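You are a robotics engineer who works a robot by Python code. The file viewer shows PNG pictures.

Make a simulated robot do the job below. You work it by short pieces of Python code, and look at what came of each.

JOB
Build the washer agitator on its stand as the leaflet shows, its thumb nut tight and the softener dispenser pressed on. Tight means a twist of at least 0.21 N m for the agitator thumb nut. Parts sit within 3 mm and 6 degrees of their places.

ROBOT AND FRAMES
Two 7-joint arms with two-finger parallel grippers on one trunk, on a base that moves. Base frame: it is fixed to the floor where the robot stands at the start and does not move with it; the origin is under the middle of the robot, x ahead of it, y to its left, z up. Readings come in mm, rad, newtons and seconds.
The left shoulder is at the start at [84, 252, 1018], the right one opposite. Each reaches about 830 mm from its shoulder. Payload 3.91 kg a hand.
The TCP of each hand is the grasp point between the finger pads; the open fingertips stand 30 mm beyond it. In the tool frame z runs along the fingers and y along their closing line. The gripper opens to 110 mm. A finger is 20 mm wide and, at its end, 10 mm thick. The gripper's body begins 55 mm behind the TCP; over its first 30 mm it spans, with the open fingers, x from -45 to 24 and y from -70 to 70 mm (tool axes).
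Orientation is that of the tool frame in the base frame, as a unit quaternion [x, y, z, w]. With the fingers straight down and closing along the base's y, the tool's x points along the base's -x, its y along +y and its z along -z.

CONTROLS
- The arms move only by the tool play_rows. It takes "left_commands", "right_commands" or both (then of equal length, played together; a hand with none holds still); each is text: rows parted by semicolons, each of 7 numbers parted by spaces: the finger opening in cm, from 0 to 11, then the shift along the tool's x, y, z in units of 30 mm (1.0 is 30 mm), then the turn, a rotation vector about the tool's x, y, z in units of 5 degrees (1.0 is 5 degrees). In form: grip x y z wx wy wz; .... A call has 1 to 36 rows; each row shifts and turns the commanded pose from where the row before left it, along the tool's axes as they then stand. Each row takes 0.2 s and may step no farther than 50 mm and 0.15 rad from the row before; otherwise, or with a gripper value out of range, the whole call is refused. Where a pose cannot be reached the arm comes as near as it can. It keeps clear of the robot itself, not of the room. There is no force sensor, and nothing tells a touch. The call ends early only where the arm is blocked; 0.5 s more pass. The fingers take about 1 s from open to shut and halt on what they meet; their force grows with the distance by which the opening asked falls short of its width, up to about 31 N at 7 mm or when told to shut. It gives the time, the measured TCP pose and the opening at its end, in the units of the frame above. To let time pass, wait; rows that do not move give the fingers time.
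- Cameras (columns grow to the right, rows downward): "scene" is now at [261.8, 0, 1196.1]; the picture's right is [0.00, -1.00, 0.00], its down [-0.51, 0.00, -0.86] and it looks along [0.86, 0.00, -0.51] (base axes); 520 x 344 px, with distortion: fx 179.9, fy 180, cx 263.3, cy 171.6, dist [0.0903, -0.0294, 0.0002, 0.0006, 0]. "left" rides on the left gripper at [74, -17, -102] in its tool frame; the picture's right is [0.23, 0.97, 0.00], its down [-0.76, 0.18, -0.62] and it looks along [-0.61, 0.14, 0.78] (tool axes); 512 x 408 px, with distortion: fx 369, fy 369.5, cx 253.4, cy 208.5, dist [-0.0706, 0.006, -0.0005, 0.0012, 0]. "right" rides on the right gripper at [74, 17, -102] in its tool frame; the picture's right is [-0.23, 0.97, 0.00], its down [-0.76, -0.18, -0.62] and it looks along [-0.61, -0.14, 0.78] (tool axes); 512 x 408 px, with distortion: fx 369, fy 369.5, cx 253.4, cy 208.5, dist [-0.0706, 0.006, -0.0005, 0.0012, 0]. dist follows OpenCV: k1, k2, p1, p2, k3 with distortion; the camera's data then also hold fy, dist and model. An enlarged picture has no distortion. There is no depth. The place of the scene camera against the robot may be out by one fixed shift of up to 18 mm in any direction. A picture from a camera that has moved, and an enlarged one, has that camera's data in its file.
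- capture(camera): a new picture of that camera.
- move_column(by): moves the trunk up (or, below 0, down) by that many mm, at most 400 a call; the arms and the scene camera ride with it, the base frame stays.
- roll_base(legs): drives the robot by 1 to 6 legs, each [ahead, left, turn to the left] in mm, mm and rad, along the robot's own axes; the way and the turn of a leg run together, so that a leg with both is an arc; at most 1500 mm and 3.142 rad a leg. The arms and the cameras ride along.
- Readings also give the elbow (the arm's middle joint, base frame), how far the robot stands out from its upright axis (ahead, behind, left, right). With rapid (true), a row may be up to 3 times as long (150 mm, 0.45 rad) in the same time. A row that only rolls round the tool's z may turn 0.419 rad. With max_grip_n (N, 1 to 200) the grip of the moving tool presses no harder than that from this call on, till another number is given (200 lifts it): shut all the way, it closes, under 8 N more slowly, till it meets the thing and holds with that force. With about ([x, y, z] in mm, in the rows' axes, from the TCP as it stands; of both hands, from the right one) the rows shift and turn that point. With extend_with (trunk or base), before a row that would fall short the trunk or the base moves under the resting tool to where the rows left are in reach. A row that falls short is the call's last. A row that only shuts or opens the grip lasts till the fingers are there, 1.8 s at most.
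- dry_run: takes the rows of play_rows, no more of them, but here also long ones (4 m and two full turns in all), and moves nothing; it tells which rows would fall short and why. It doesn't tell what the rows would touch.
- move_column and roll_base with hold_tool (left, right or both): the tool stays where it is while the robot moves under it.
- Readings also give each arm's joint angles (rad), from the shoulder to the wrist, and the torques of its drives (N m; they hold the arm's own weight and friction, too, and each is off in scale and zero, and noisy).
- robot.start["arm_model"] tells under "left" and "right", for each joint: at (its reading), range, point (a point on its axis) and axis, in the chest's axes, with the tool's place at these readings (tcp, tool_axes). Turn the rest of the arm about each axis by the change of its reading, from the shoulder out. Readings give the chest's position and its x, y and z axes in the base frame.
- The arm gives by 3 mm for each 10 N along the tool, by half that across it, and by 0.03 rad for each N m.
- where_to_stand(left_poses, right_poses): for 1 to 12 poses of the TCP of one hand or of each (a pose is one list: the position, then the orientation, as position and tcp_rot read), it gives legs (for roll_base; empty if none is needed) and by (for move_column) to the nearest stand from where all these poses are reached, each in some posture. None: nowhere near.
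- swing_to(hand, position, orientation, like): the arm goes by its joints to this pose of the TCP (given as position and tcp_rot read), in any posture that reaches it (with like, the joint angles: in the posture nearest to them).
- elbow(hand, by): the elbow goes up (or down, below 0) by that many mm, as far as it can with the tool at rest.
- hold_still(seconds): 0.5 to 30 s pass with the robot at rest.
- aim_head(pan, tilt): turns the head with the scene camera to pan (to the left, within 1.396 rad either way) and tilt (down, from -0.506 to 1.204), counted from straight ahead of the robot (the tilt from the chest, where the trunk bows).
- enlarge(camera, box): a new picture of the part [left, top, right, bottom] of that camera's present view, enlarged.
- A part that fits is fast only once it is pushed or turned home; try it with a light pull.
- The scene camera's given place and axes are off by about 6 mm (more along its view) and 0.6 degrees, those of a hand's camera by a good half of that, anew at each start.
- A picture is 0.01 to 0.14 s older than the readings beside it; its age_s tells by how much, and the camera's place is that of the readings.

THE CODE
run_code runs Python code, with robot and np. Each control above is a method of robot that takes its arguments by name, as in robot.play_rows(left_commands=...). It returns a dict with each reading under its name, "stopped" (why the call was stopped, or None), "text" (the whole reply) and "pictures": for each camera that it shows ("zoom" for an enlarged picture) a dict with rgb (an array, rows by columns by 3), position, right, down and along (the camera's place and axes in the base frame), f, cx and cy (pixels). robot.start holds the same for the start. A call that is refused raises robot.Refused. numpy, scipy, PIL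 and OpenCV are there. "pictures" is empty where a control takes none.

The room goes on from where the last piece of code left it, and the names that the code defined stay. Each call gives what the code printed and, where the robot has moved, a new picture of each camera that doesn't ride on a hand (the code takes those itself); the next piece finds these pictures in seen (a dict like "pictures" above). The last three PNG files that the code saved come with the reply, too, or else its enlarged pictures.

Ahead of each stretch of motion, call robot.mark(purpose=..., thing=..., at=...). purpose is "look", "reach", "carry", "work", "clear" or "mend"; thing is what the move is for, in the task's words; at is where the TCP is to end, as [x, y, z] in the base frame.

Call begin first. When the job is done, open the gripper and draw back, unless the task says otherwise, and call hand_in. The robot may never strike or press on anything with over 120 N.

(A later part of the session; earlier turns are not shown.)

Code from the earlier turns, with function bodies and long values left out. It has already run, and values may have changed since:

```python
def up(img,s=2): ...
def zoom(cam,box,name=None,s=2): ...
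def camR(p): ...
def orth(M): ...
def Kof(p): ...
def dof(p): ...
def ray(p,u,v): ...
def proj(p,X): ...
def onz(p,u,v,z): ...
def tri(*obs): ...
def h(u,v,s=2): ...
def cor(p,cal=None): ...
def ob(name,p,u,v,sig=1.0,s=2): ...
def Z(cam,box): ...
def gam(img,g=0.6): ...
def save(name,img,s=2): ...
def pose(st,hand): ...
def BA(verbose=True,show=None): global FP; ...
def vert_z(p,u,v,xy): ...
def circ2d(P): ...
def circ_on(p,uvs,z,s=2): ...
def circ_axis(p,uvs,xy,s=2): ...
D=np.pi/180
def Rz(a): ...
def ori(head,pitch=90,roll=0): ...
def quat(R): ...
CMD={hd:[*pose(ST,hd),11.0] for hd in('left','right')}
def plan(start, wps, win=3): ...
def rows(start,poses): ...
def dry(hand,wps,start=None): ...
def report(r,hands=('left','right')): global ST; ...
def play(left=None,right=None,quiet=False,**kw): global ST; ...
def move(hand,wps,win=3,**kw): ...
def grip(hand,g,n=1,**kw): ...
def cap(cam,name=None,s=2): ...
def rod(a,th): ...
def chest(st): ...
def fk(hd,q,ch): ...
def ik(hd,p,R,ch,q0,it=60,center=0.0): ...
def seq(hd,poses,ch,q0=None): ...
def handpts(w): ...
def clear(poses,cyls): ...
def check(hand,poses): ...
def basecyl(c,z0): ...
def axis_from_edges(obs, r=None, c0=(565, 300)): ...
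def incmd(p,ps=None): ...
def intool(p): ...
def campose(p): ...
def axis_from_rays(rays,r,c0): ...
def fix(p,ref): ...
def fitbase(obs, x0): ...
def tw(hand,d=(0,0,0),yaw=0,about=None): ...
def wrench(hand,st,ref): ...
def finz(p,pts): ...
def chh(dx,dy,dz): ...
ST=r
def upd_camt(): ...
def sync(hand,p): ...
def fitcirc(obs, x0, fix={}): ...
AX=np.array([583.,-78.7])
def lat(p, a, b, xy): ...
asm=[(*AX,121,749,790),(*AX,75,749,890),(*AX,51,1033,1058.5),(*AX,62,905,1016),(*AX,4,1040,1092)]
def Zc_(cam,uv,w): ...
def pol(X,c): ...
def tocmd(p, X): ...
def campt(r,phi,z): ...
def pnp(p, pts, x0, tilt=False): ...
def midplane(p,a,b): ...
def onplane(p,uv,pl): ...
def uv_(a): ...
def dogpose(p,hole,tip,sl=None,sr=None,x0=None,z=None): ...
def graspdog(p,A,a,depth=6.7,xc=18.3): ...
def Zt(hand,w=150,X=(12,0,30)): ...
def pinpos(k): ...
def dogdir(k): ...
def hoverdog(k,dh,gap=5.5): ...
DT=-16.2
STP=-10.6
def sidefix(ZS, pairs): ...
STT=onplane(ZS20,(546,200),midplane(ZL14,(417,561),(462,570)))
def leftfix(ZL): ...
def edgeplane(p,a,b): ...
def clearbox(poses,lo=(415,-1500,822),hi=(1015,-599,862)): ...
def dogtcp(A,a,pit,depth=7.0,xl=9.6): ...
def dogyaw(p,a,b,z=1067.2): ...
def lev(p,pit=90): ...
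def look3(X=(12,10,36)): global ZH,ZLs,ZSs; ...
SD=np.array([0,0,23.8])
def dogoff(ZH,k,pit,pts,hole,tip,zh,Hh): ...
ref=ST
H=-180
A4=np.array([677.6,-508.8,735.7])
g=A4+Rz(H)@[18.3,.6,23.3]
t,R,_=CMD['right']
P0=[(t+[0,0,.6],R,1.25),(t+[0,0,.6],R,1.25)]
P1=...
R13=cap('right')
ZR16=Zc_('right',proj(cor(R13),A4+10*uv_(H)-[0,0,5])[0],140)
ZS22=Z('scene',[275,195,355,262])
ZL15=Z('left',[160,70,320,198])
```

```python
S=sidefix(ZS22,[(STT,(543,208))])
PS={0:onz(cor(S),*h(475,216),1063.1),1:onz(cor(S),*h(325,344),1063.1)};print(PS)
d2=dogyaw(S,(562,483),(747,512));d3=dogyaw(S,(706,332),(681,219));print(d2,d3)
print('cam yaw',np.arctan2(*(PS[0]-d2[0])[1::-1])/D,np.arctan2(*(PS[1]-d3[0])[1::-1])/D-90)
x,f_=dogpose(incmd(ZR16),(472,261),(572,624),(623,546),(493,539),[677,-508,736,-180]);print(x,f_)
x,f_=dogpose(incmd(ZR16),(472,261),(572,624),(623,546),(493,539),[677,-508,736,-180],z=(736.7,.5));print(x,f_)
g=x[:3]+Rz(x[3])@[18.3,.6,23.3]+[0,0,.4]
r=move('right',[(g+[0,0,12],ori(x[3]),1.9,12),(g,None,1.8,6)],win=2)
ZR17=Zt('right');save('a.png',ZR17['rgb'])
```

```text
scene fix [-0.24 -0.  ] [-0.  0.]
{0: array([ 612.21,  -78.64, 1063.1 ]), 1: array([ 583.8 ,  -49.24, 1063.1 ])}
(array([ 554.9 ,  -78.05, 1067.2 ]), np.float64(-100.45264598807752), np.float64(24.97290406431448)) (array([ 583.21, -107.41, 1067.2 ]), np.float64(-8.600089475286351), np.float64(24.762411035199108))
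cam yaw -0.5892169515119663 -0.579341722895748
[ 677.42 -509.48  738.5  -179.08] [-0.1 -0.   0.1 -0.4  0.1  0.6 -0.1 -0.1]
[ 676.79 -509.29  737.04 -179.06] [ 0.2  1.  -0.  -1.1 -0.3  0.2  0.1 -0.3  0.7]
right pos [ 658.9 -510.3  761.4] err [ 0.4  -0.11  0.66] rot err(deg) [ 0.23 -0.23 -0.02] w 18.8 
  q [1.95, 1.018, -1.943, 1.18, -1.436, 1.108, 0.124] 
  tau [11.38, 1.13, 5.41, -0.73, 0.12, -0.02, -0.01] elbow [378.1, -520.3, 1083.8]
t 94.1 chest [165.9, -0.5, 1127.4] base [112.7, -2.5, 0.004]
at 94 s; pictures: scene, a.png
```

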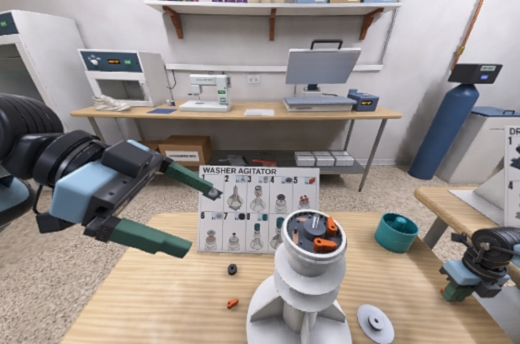

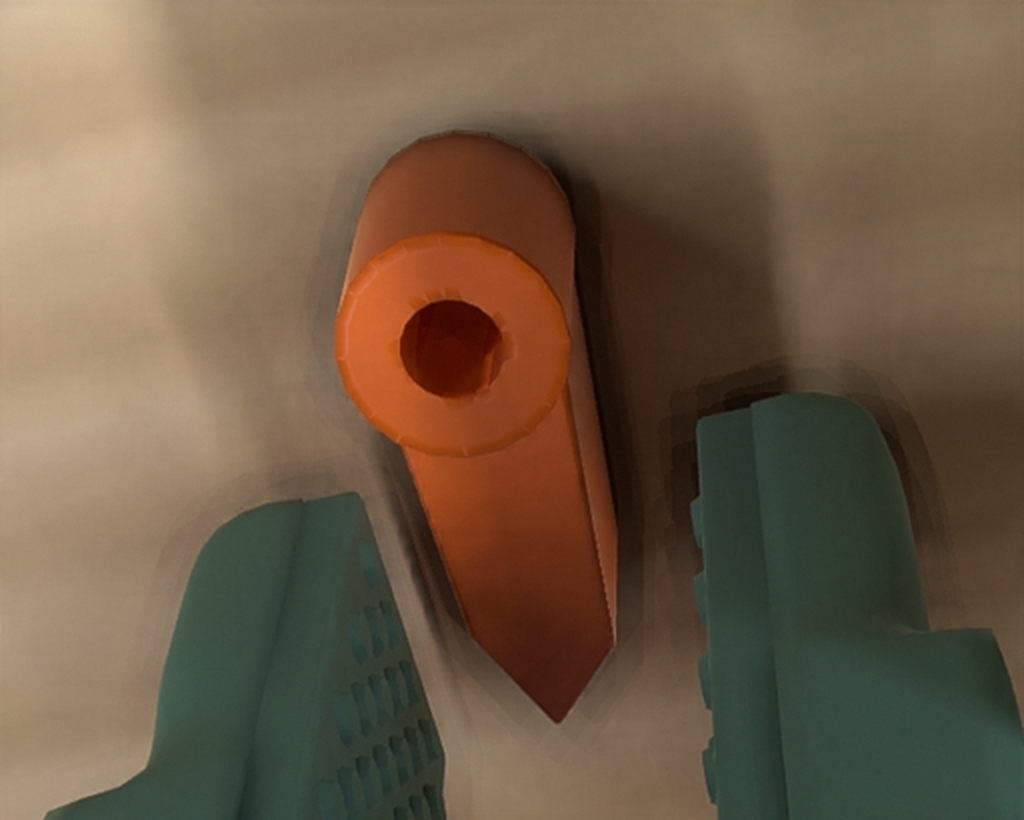

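```python
x,f_=dogpose(lev(ZR17),(451,348),(559,724),(614,648),(471,637),[-18,0,-23,0]);print(x,f_)
print(fitcirc([(lev(ZR17),[(335,340),(368,264),(445,232),(525,260),(570,342),(538,423),(465,457),(380,426)])],[-18,0,-23,6.46],{3:6.46}))
if abs(x[2]+23.5)<2 and abs(x[0]+18.5)<2.5:
    r=grip('right',0)
    ZR18=Zt('right');save('a.png',ZR18['rgb'])
```

```text
[-19.6   -1.53 -23.6    0.02] [-0.1  0.  -0.6  0.2  0.2 -0.2  0.4  0. ]
(array([-18.71,  -1.76, -25.74,   6.46]), 0.55)
right pos [ 658.9 -510.2  761.5] err [ 0.4  -0.01  0.76] rot err(deg) [ 0.23 -0.23 -0.02] w 8.4 
  q [1.95, 1.018, -1.943, 1.18, -1.436, 1.108, 0.124] 
  tau [11.03, 0.98, 4.92, -1.18, 0.16, 0.06, 0.03] elbow [378.1, -520.3, 1083.8]
t 94.9 chest [165.9, -0.4, 1127.4] base [112.7, -2.5, 0.004]
at 95 s; pictures: scene, a.png
```

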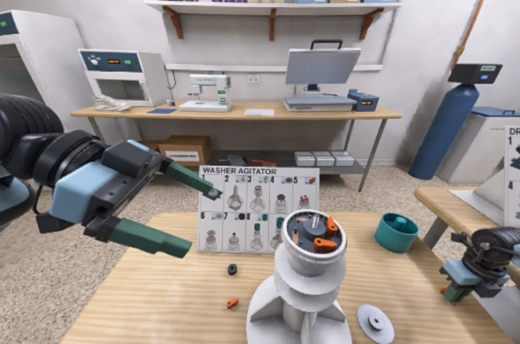

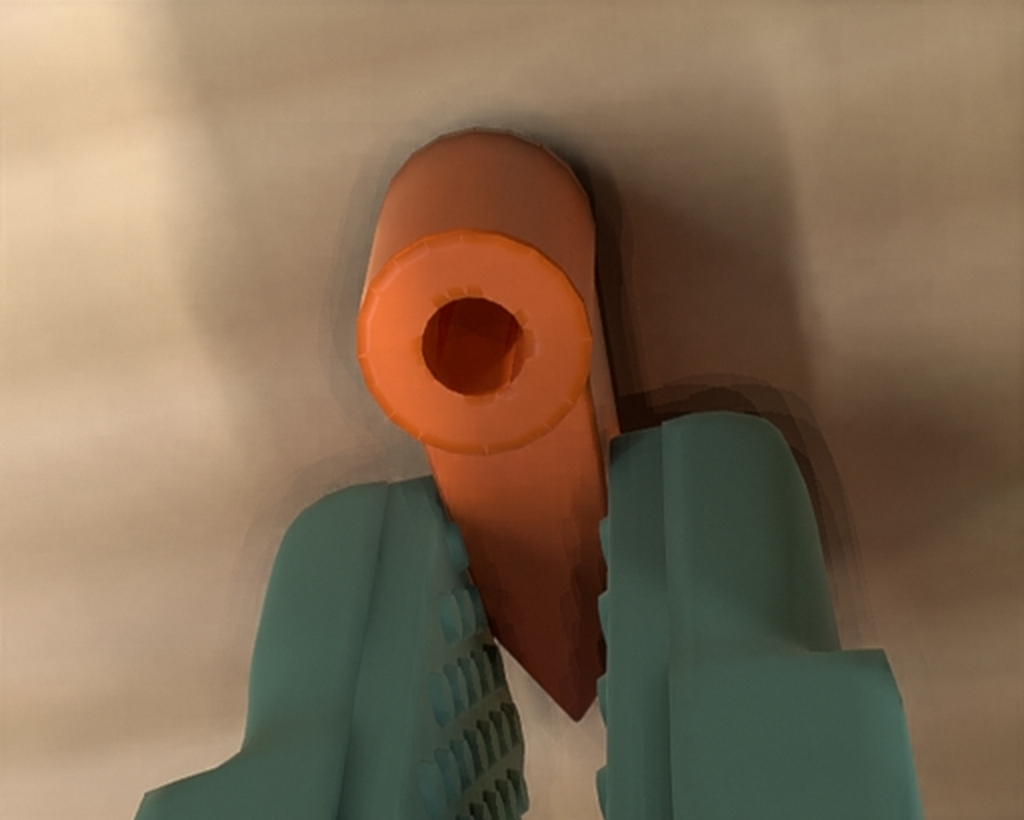

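```python
CC=np.array([583.5,-78.2]);CY=-0.6
dh,f_=dogpose(lev(ZR18),(473,346),(578,722),None,(493,636),[-19,0,-24,0],z=(-24.2,.2));print(dh,f_)
hv,Hh=hoverdog(1,dh);Hh-=360;hv=hv-[1.,1.,-.5];print(hv,Hh)
t0=CMD['right'][0].copy()
P=plan(CMD['right'],[(t0+[0,1,16],None,0,12),(t0+[-3,25,120],None,0,38),([615,-320,1080],ori(Hh),0,44),([575,-150,1168],None,0,42),(hv+[0,-14,50],None,0,30),(hv+[0,0,18],None,0,18),(hv,None,0,10)])
print(clear([(p-[0,0,9],R,1) for p,R,g in P],asm),clearbox(P));check('right',P)
robot.mark(purpose='carry',thing='dog',at=(hv-[0,0,16.5]).tolist())
r=play(right=P)
look3((14,10,38))
```

```text
[-19.15  -0.43 -24.18   0.11] [ 0.   0.5  0.1 -0.  -0.1 -0.5  0.1]
[ 563.89  -47.35 1108.78] -190.30540095103973
[243, 243, 243, 246, 251, 249, 226, 197, 172, 153, 134, 120, 112, 85, 66, 65, 44, 31, 27, 17, 13, 15, 12, 11] [18, 20, 25, 44, 78, 118, 158, 194, 233, 273, 313, 353, 393, 433, 473, 510, 538, 558, 575, 579, 576, 571, 567, 566]
model: worst err 0.0 margins [0.66 0.7  0.73 0.7  0.62 0.54 0.47 0.41 0.35 0.31 0.27 0.26 0.26 0.25 0.25 0.25 0.26 0.28 0.3  0.32 0.35 0.37 0.38 0.38] q [ 2.55  0.35 -1.62  1.7  -1.1   1.63  1.52] elbow [ 468.99 -339.27 1267.5 ]
every row is in reach
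right pos [ 564.   -48.1 1109.2] err [ 0.11 -0.75  0.42] rot err(deg) [-0.02 -0.23  0.32] w 8.4 
  q [2.63, 0.349, -1.702, 1.696, -1.047, 1.576, 1.489] 
  tau [11.17, 1.4, 5.35, -3.69, 0.02, -0.03, 0.06] elbow [459.8, -337.5, 1283.1]
t 99.9 chest [167.9, -0.4, 1124.0] base [112.7, -2.5, 0.004]
at 100 s; pictures: scene, a.png, b.png, c.png
```

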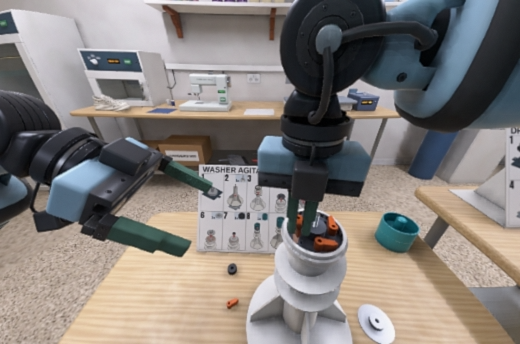

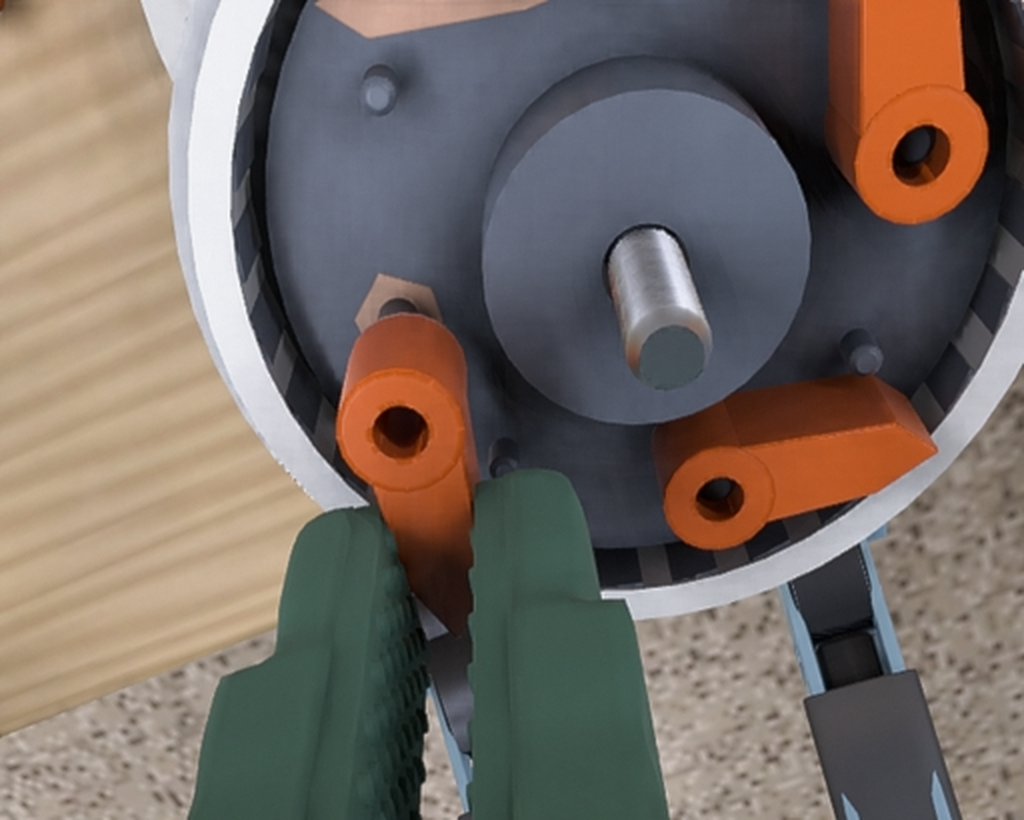

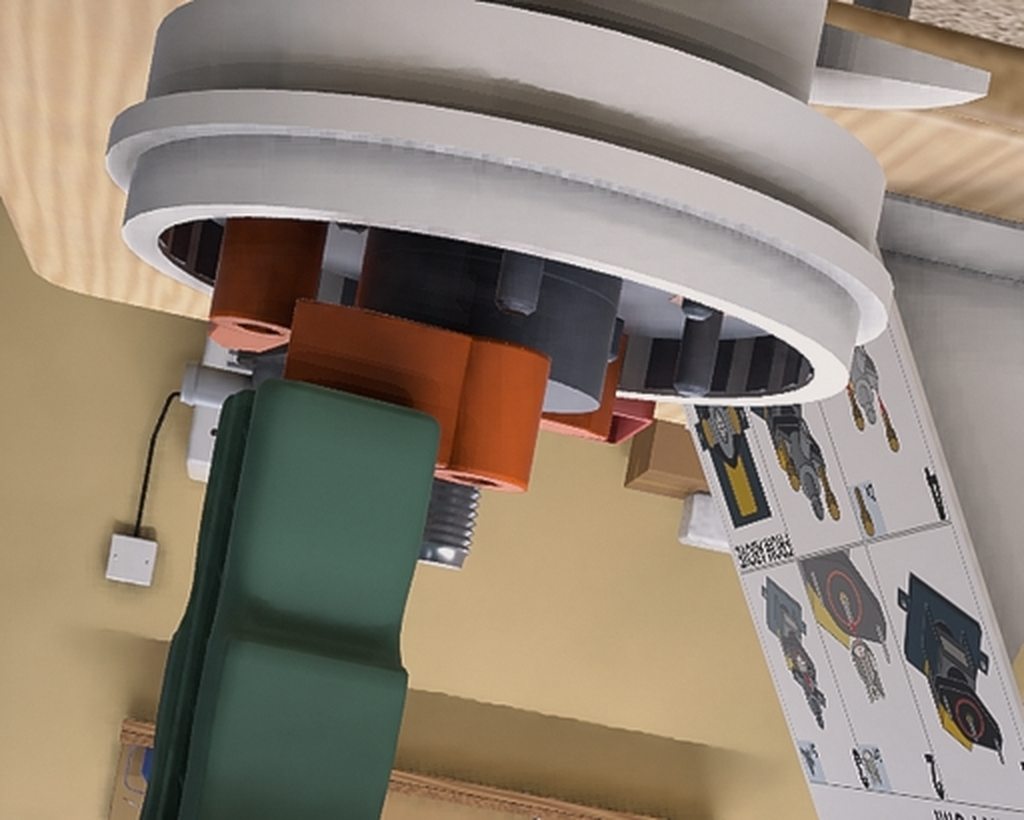

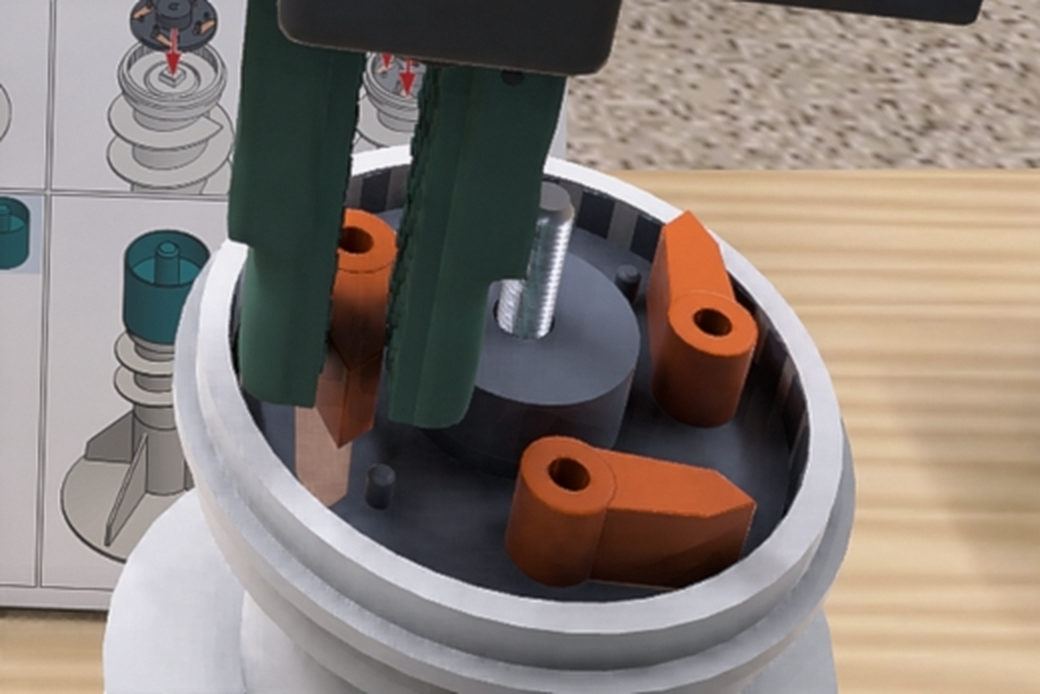

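```python
DGT=-1.15
o,yw=dogoff(ZH,1,90,[(campt(30.9,41,STP),(379,97)),(campt(30.9,221,STP),(868,360)),(campt(28.85,180,DGT),(719,499)),(campt(28.85,270,DGT),(921,155)),(SD,(671,357)),(campt(28.85,90,DT),(399,318))],(400,433),(462,641),-24.2,Hh)
S=sidefix(ZSs,[(d2[0],(569,473)),(d3[0],(713,322))]);L=leftfix(ZLs)
o_,d_=ray(cor(S),*h(353,241));oL,dL=ray(cor(L),*h(528,488));n=np.array([-dL[1],dL[0],0])/np.hypot(*dL[:2]);n*=np.sign(n[0])
top=o_+d_*((oL-6.46*n-o_)@n)/(d_@n);print('top',top,'offset',PS[1]-top)
print(lat(L,(497,304),(537,309),PS[1][:2]))
```

```text
cam [ -24.02   26.33  -40.6  -170.58] [ 0.2  0.3 -1.4  0.8  0.6  0.2  0.7 -0.8 -0.3 -0.4  0.1  0. ]
dog [-18.98  -0.49 -24.2    1.09] offset world [  0.6    1.56 -21.65] yaw -1.2639408713347962
scene fix [-0.19  0.06] [-0.2  0.2  0.2 -0.2]
top [ 582.78  -50.7  1083.52] offset [  1.02   1.47 -20.42]
[-0.01 -0.  ]
at 100 s; pictures: none, as the robot has not moved
```

```python
ref=ST
p1,Q1=tw('right',(.8,1.4,-3),-1.0,top)
r=move('right',[(p1,Q1,0,1.6)],win=1)
look3((14,10,38))
```

```text
right pos [ 565.9  -46.6 1105.9] err [ 1.15 -0.98  0.12] rot err(deg) [-0.02 -0.23  0.4 ] w 8.4 
  q [2.627, 0.344, -1.705, 1.693, -1.051, 1.569, 1.503] 
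  tau [11.23, 0.29, 5.62, -4.09, 0.07, 0.05, -0.05] elbow [462.0, -333.3, 1281.5]
t 100.7 chest [167.8, -0.4, 1124.0] base [112.7, -2.5, 0.004]
at 101 s; pictures: scene, a.png, b.png, c.png
```

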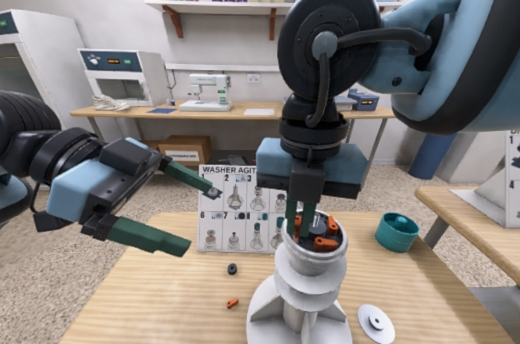

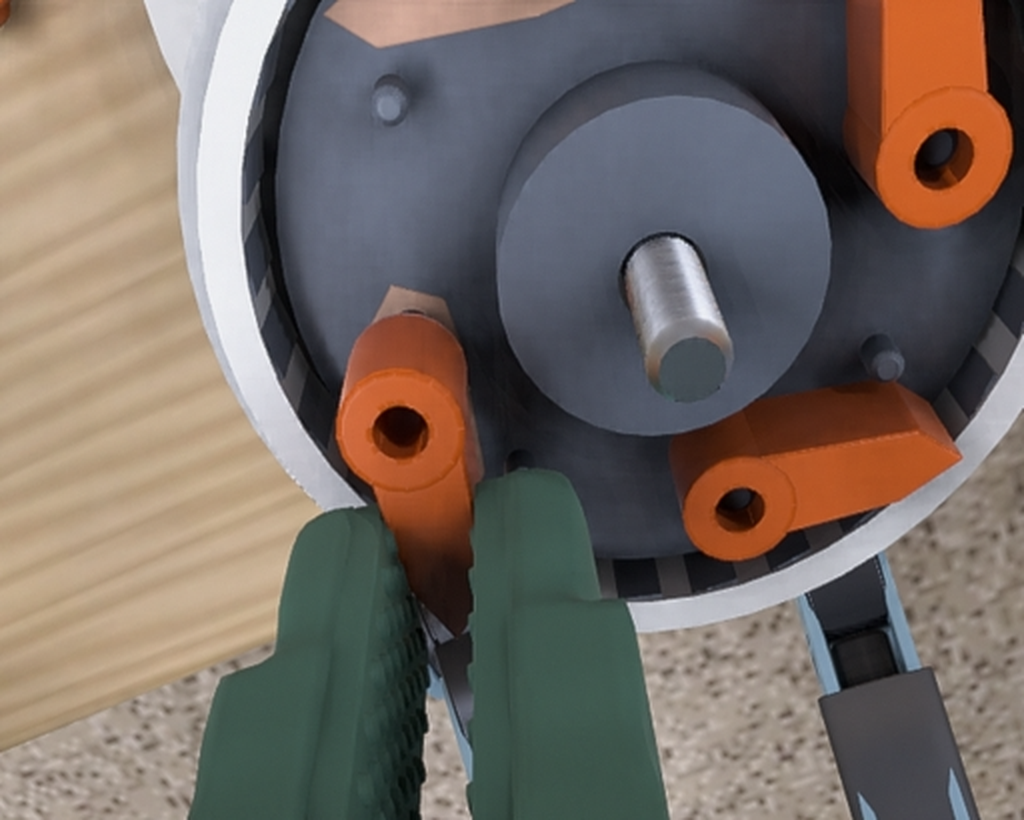

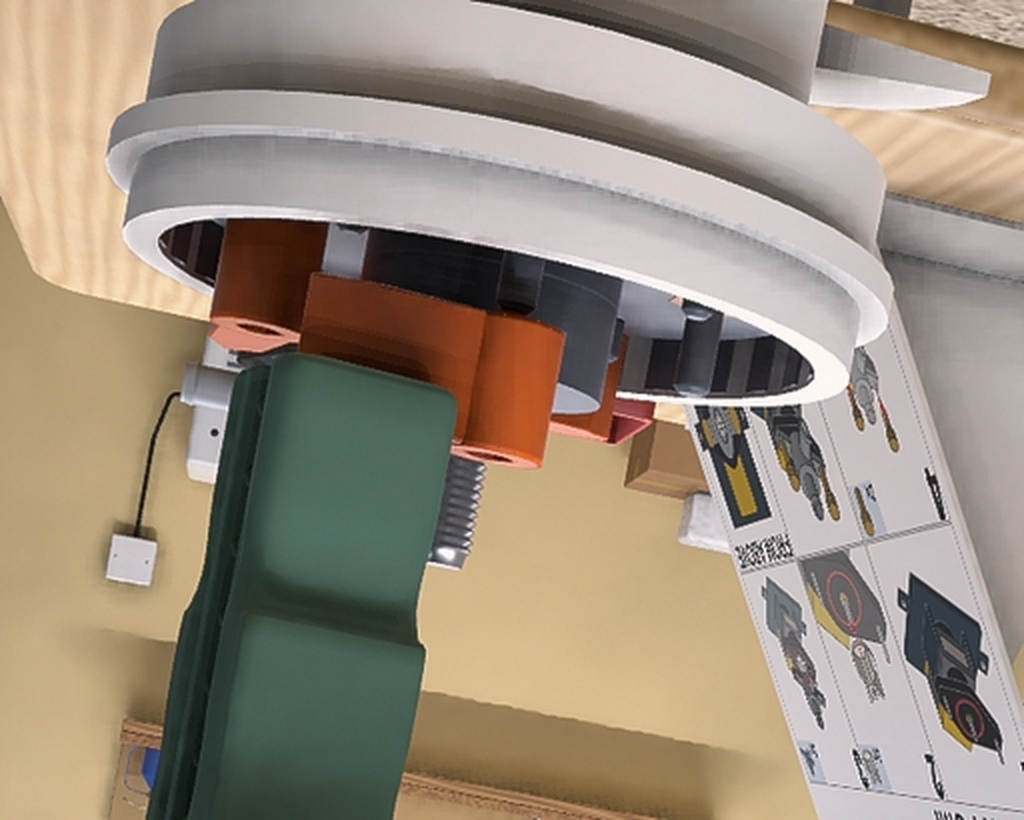

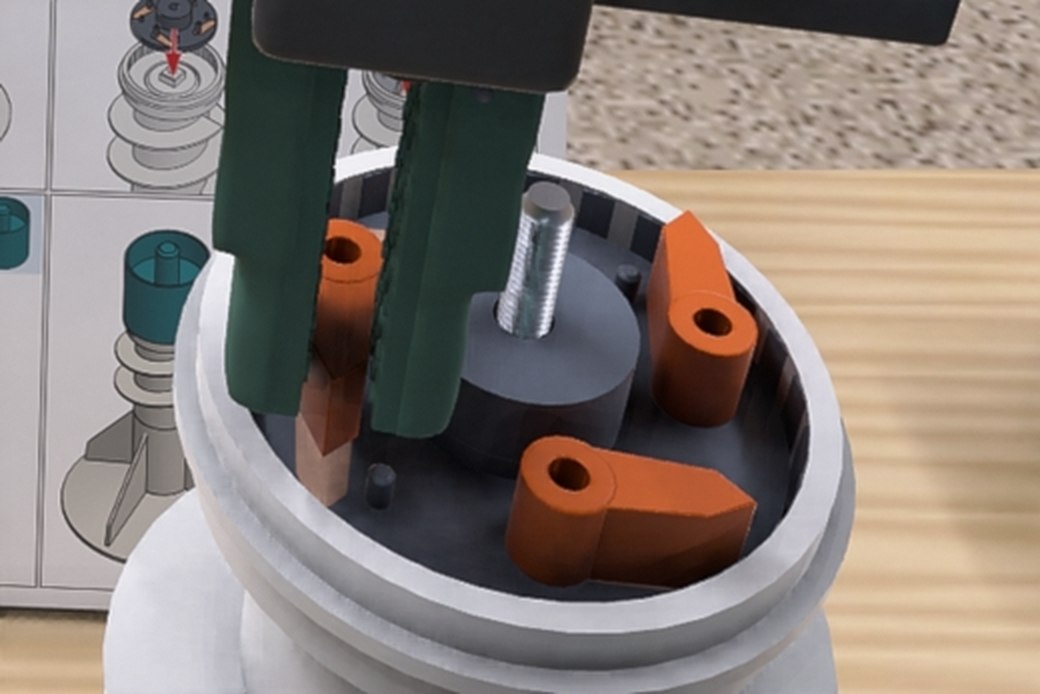

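```python
o,yw=dogoff(ZH,1,90,[(campt(30.9,41,STP),(388,108)),(campt(30.9,221,STP),(889,366)),(campt(28.85,180,DGT),(740,509)),(campt(28.85,270,DGT),(944,158)),(SD,(693,368))],(400,433),(462,641),-24.2,Hh)
S=sidefix(ZSs,[(d2[0],(569,473)),(d3[0],(713,322))]);L=leftfix(ZLs)
o_,d_=ray(cor(S),*h(341,250));oL,dL=ray(cor(L),*h(542,465))
top=o_+d_*((oL-6.46*n-o_)@n)/(d_@n);o2=PS[1]-top;print('top',top,'offset',o2)
if np.hypot(*o2[:2])<.8:
    r=move('right',[(tw('right',(o2[0]*.7,o2[1]*.7,-5.5))[0],None,0,2.5)],win=1);print(wrench('right',ST,ref))
    look3((14,10,38))
```

```text
cam [ -23.84   27.79  -37.4  -169.65] [ 1.   0.1 -1.   0.6  0.4  0.4  0.6 -1.2 -1.   0.2]
dog [-18.98  -0.49 -24.2    1.09] offset world [ -0.31   0.16 -18.45] yaw -0.3336235734323907
scene fix [-0.21  0.01] [-0.2  0.1  0.2 -0.2]
top [ 582.57  -49.04 1081.91] offset [  1.23  -0.19 -18.81]
at 101 s; pictures: none, as the robot has not moved
```

```python
n=np.array([-dL[1],dL[0],0])/np.hypot(*dL[:2]);n*=np.sign(n[0])
top=o_+d_*((oL-6.46*n-o_)@n)/(d_@n);o2=PS[1]-top;print('top',top,'offset',o2)
if np.hypot(*o2[:2])<.8:
    r=move('right',[(tw('right',(o2[0]*.7,o2[1]*.7,-5.5))[0],None,0,2.5)],win=1);print(wrench('right',ST,ref))
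    look3((14,10,38))
```

```text
top [ 583.75  -49.34 1080.74] offset [  0.05   0.11 -17.64]
right pos [ 565.1  -46.2 1100.8] err [ 0.32 -0.66  0.52] rot err(deg) [-0.02 -0.23  0.4 ] w 8.4 
  q [2.62, 0.346, -1.71, 1.703, -1.059, 1.56, 1.508] 
  tau [11.63, 1.29, 5.58, -3.45, 0.06, 0.01, 0.05] elbow [460.5, -335.2, 1279.9]
t 101.6 chest [168.0, -0.4, 1124.0] base [112.7, -2.4, 0.004]
[ 1.15  0.18 -0.48 -0.    0.17 -0.01]
at 102 s; pictures: scene, a.png, b.png, c.png
```

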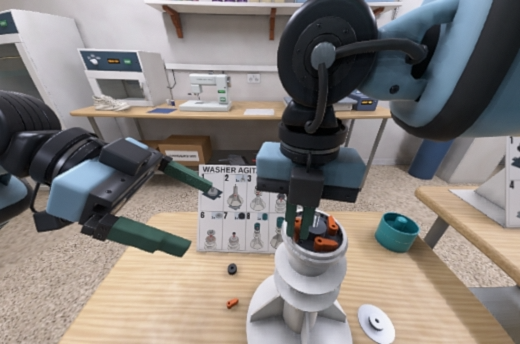

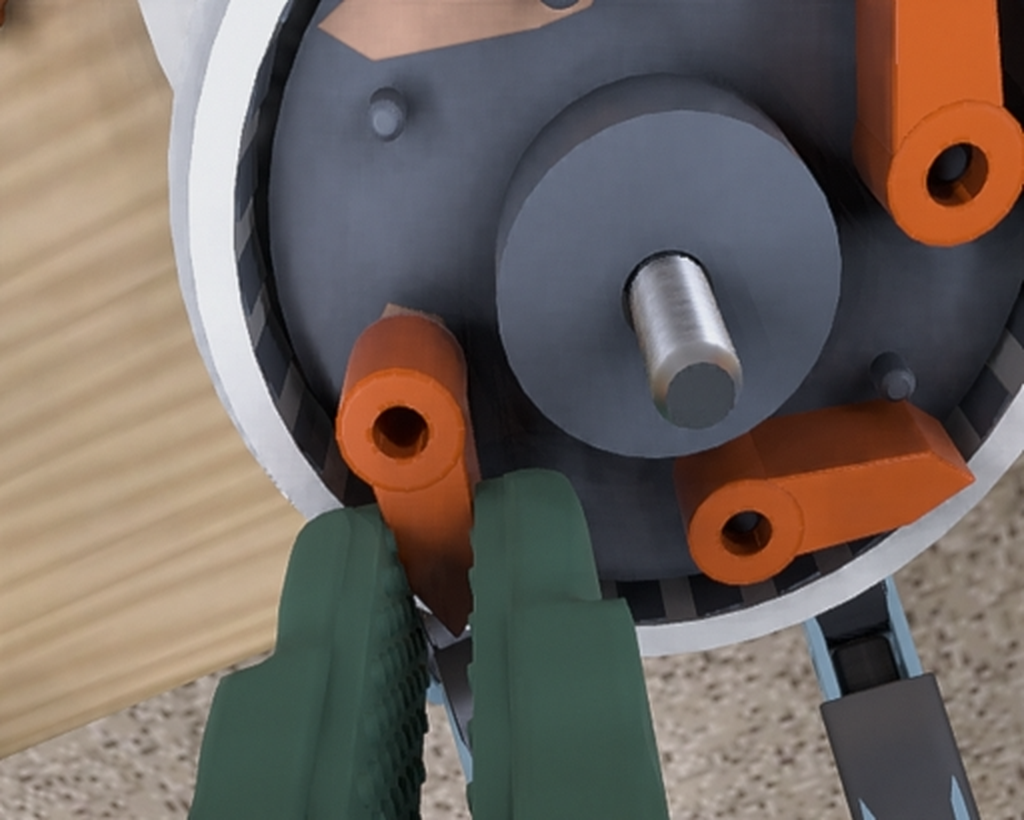

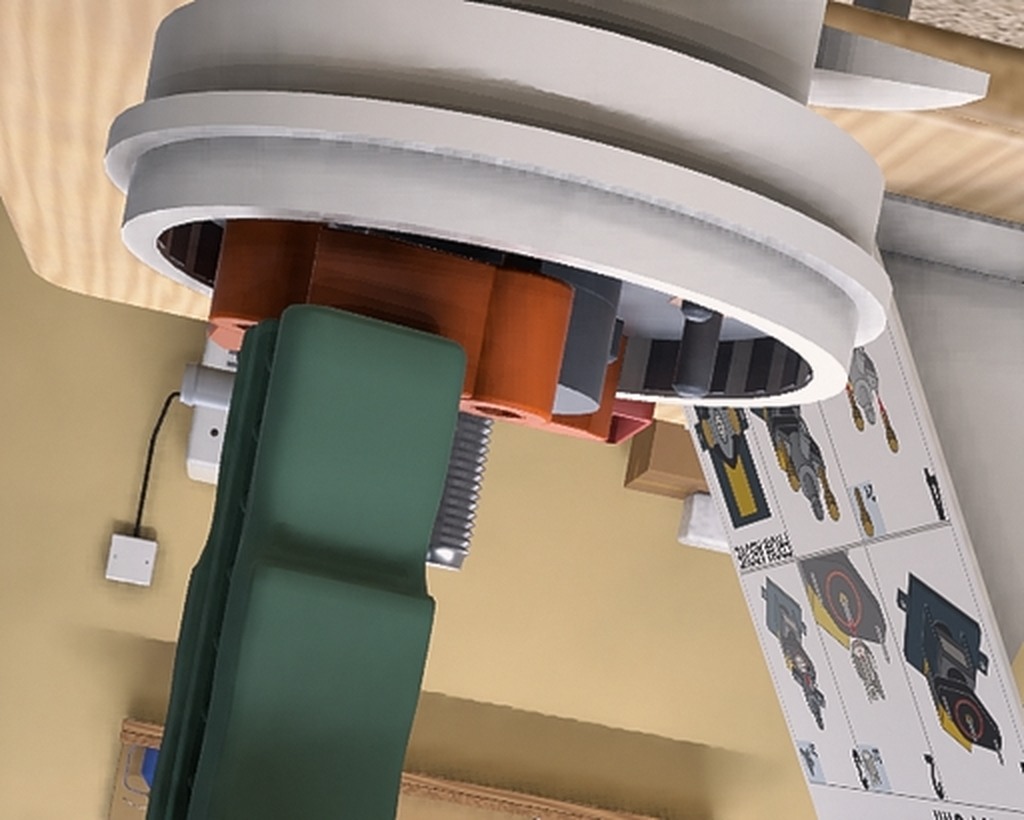

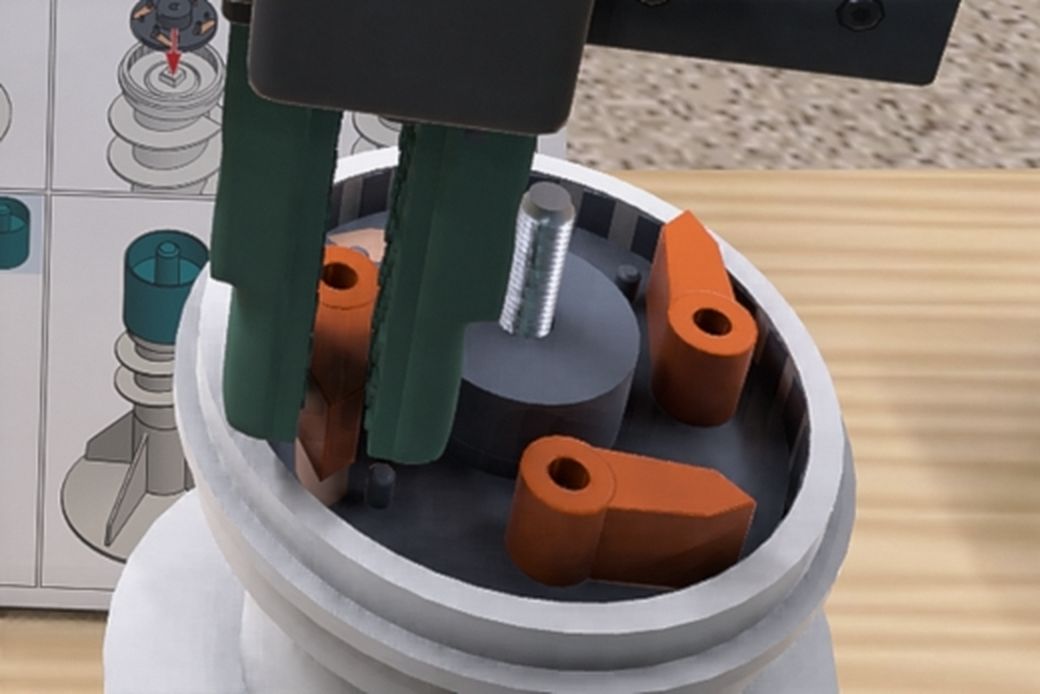

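```python
r=move('right',[(tw('right',(0,.2,-7.9))[0],None,0,3)],win=1);print(wrench('right',ST,ref))
look3((14,10,38))
A1=np.array([626.,92,736]);
for pit in(90,82):
    g=dogtcp(A1,-65,pit,6.7,9.3);pl=dogtcp(np.r_[PS[0][:2],1067.2],79.8,pit,6.7,9.3)
    seq('left',[(g+[0,30,200],ori(-70,pit)),(g,ori(-65,pit)),(g+[0,20,300],ori(0,pit)),(pl+[0,40,70],ori(70,pit)),(pl,ori(79.8,pit))],chest(ST))
```

```text
right pos [ 564.6  -45.4 1092.4] err [-0.18 -0.06  0.02] rot err(deg) [-0.02 -0.23  0.4 ] w 8.4 
  q [2.608, 0.346, -1.717, 1.717, -1.07, 1.546, 1.517] 
  tau [11.55, 1.07, 5.57, -3.29, 0.07, 0.11, 0.01] elbow [465.6, -333.3, 1280.3]
t 102.5 chest [167.8, -0.5, 1124.1] base [112.7, -2.5, 0.004]
[ 1.36 -0.01 -0.45  0.13  0.17 -0.05]
[635. 105. 959.] err 0.0 worst 0.0 margin 0.38 [ 2.12  0.48 -1.53  1.67  1.62 -1.63 -0.03] elb [ 494.  379. 1131.]
[635.  75. 759.] err 0.0 worst 0.0 margin 0.73 [ 1.87  0.35 -1.79  1.5   1.39 -1.28  0.06] elb [ 501.  337. 1044.]
[ 635.   95. 1059.] err 0.0 worst 0.0 margin 0.38 [ 2.43  0.43 -1.66  1.58  1.89 -1.63  1.15] elb [ 482.  362. 1221.]
[ 615.  -20. 1160.] err 0.0 worst 0.0 margin 0.30 [ 2.64  0.07 -1.68  1.22  2.12 -1.71  2.37] elb [ 469.  246. 1292.]
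[ 615.  -60. 1090.] err 0.0 worst 0.0 margin 0.39 [ 2.54 -0.01 -1.72  1.24  2.06 -1.59  2.61] elb [ 484.  219. 1261.]
[633. 109. 960.] err 0.0 worst 0.0 margin 0.43 [ 2.02  0.57 -1.41  1.76  1.56 -1.58 -0.03] elb [ 483.  404. 1105.]
[633.  79. 760.] err 0.0 worst 0.0 margin 0.79 [ 1.78  0.45 -1.68  1.6   1.29 -1.21  0.06] elb [ 485.  369. 1023.]
[ 633.   99. 1060.] err 0.0 worst 0.0 margin 0.38 [ 2.38  0.48 -1.57  1.7   1.73 -1.63  1.23] elb [ 480.  378. 1209.]
[ 614.  -24. 1162.] err 0.0 worst 0.0 margin 0.23 [ 2.68 -0.   -1.72  1.17  2.09 -1.78  2.37] elb [ 462.  220. 1300.]
[ 614.  -64. 1092.] err 0.0 worst 0.0 margin 0.30 [ 2.58 -0.1  -1.78  1.16  2.06 -1.67  2.59] elb [ 475.  188. 1269.]
at 102 s; pictures: scene, a.png, b.png, c.png
```

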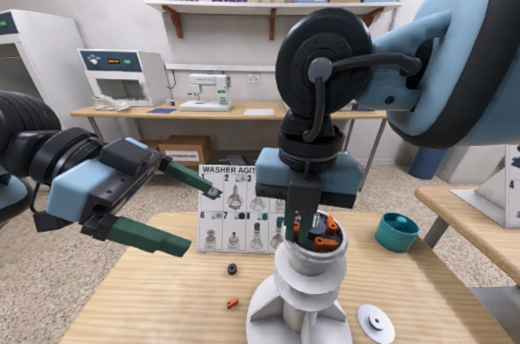

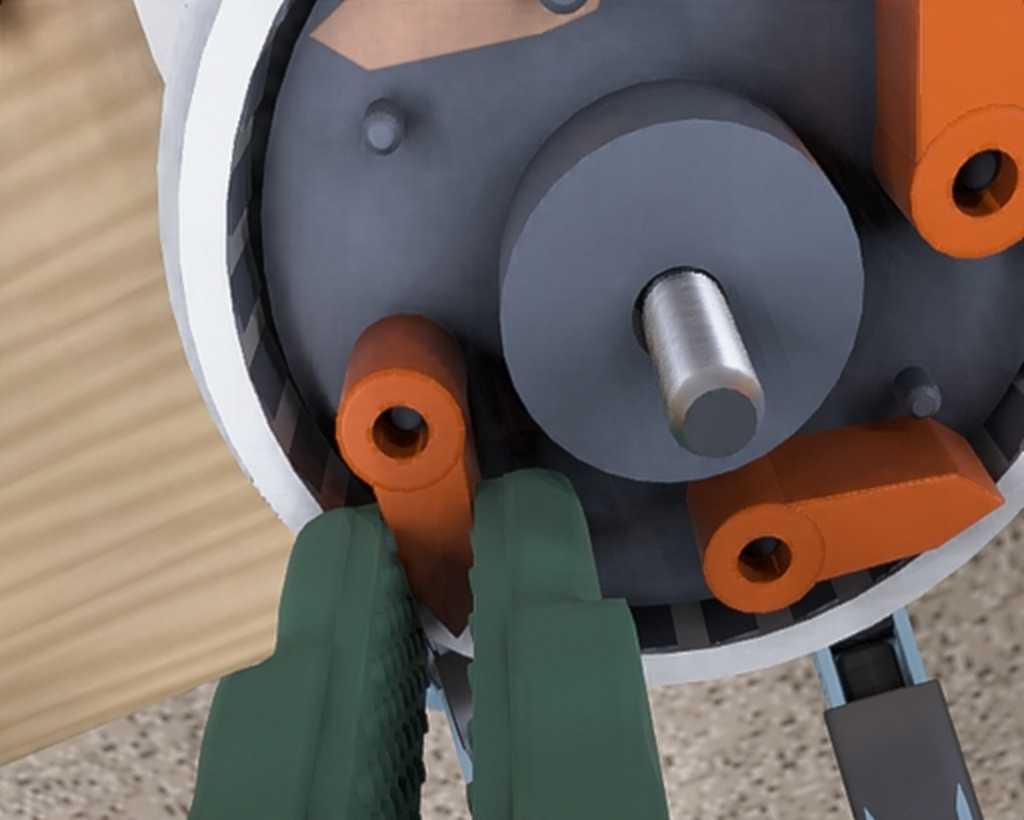

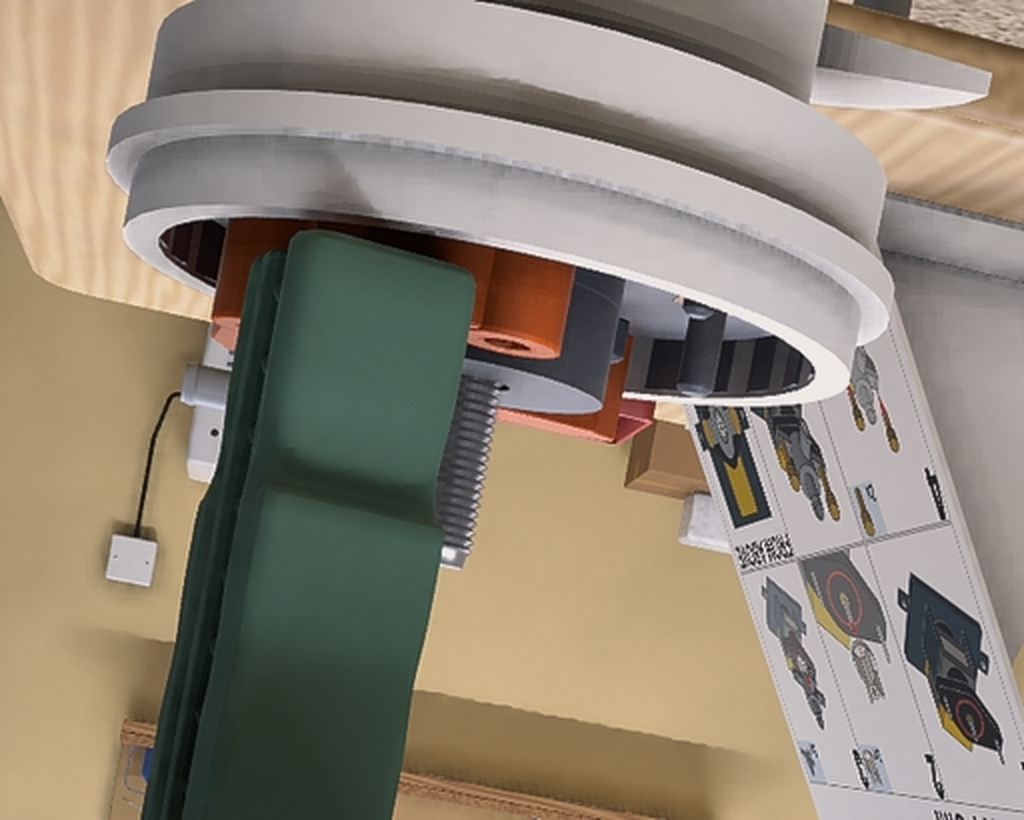

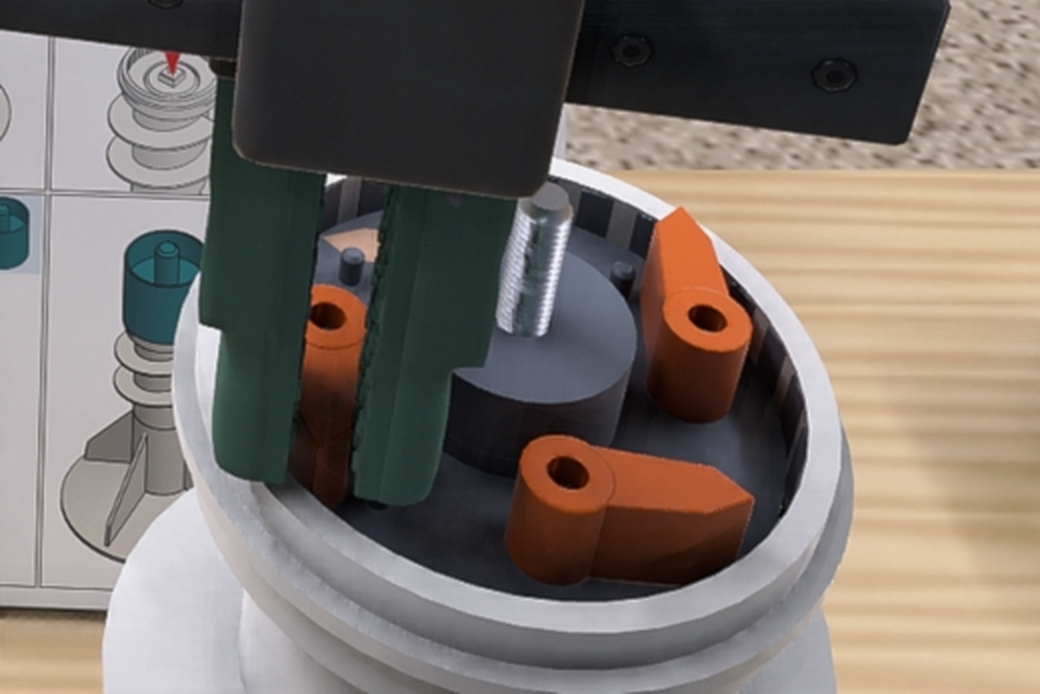

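```python
def handpts(w):
    P=[]
    for sy in(-1,1):
        for z in np.linspace(-55,30,18):
            th=10 if z>8 else 17
            for x in(-10,0,10):
                for y in(0,th): P.append([x,sy*(w/2+y),z])
    for z in(-55,-70,-85,-110):
        for x in(-26,0,26):
            for y in np.linspace(-70,70,15): P.append([x,y,z])
        for y in(-28,0,28):P.append([-46,y,z])
    for x in(55,95):
        for y in(-40,0,40):
            for z in(-85,-125):P.append([x,y,z])
    return np.array(P)
asm=[(*AX,121,749,757),(*AX,51,1033,1059),(*AX,41,1040,1068.5),(*AX,62,905,1016),(*AX,4,1040,1092)]+[(*AX,110-(z-787)*74/98,749,z) for z in range(787,886,7)]+[(*AX,36,749,1040)]
PL=82;gL=dogtcp(A1,-65,PL,6.7,9.3)
COV=np.array([602.,-281.,0]);HV=-145
t,R,_=CMD['right']
P0=[(t+[0,0,.5],R,1.25),(t+[0,0,.5],R,1.25)]
PR=P0+plan(P0[-1],[(t+[0,0,10],R,1.25,6),(t+[0,0,48],R,1.4,20),([572,-110,1152],ori(-182),2,30),([595,-270,1100],ori(-160),3,40),(COV+[0,-15,900],ori(HV),4,44),(COV+[0,0,800],ori(HV),4.2,26)])
tl=CMD['left'][0]
PLf=[tuple(CMD['left'])]*6+plan(CMD['left'],[([600,125,1040],ori(-78,62),6,34),(gL+[0,30,150],ori(-67,PL),2.4,42),(gL+[0,0,34],ori(-65,PL),2.2,24)])
print(len(PR),clear(PR,asm));print(len(PLf),clear(PLf,asm));check('right',PR);check('left',PLf)
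```

```text
23 [-6, -6, -4, 1, 12, 15, 20, 26, 29, 41, 51, 74, 100, 95, 79, 74, 77, 81, 79, 76, 66, 55, 52]
20 [133, 133, 133, 133, 133, 133, 131, 124, 118, 112, 109, 107, 93, 83, 75, 67, 49, 36, 26, 22]
model: worst err 0.0 margins [0.39 0.41 0.4  0.39 0.37 0.34 0.31 0.29 0.27 0.27 0.27 0.26 0.27 0.31 0.38 0.45 0.52 0.58 0.61 0.63 0.65 0.67 0.67] q [ 1.97  0.92 -1.82  1.84 -1.72  1.27  0.33] elbow [ 406.86 -500.58 1084.59]
every row is in reach
model: worst err 0.0 margins [0.51 0.51 0.51 0.51 0.51 0.51 0.51 0.51 0.53 0.54 0.53 0.52 0.52 0.53 0.57 0.62 0.66 0.7  0.73 0.74] q [ 1.83  0.47 -1.65  1.65  1.33 -1.27  0.08] elbow [ 487.02  374.55 1039.02]
every row is in reach
at 102 s; pictures: scene
```

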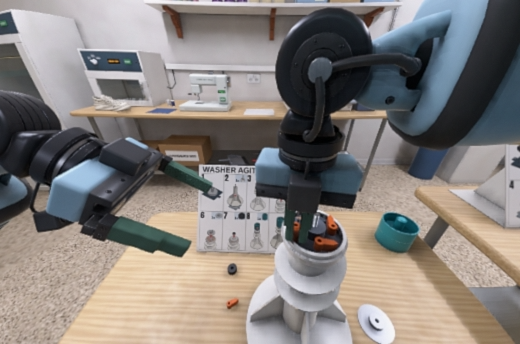

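```python
robot.mark(purpose='reach',thing='dog',at=gL.tolist())
r=play(left=PLf,right=PR)
L8=cap('left');L8['cmd']=list(CMD['left']);print(campose(L8)[0])
ZL16=Zc_('left',proj(cor(L8),A1+10*uv_(-65)-[0,0,5])[0],150);save('a.png',ZL16['rgb'])
R14=cap('right');R14['cmd']=list(CMD['right']);print(campose(R14)[0])
ZR19=Zc_('right',proj(cor(R14),COV+[0,0,725])[0],260);save('b.png',ZR19['rgb'])
ZS23=Z('scene',[275,195,355,262]);save('c.png',ZS23['rgb'])
```

```text
left pos [633.   79.5 795.3] err [0.11 0.87 0.9 ] rot err(deg) [ 0.1   0.04 -0.12] w 21.9 
  q [1.578, 0.449, -1.304, 1.646, 1.136, -1.497, -0.014] 
  tau [16.1, -0.01, 8.06, 3.44, -0.01, 0.16, 0.17] elbow [461.8, 369.6, 976.3]
right pos [ 603.5 -282.4  801.8] err [ 1.5 -1.4  1.8] rot err(deg) [ 0.14 -0.07  0.38] w 42.3 
  q [2.054, 0.904, -1.93, 1.826, -1.677, 1.211, 0.323] 
  tau [11.09, -1.27, 6.33, 0.85, 0.1, 0.13, -0.03] elbow [410.6, -497.1, 1099.2]
t 107.9 chest [166.3, -0.0, 1125.0] base [112.7, -2.5, 0.004]
[632.66  80.6  795.22]
[ 605.68 -281.78  802.14]
at 108 s; pictures: scene, a.png, b.png, c.png
```

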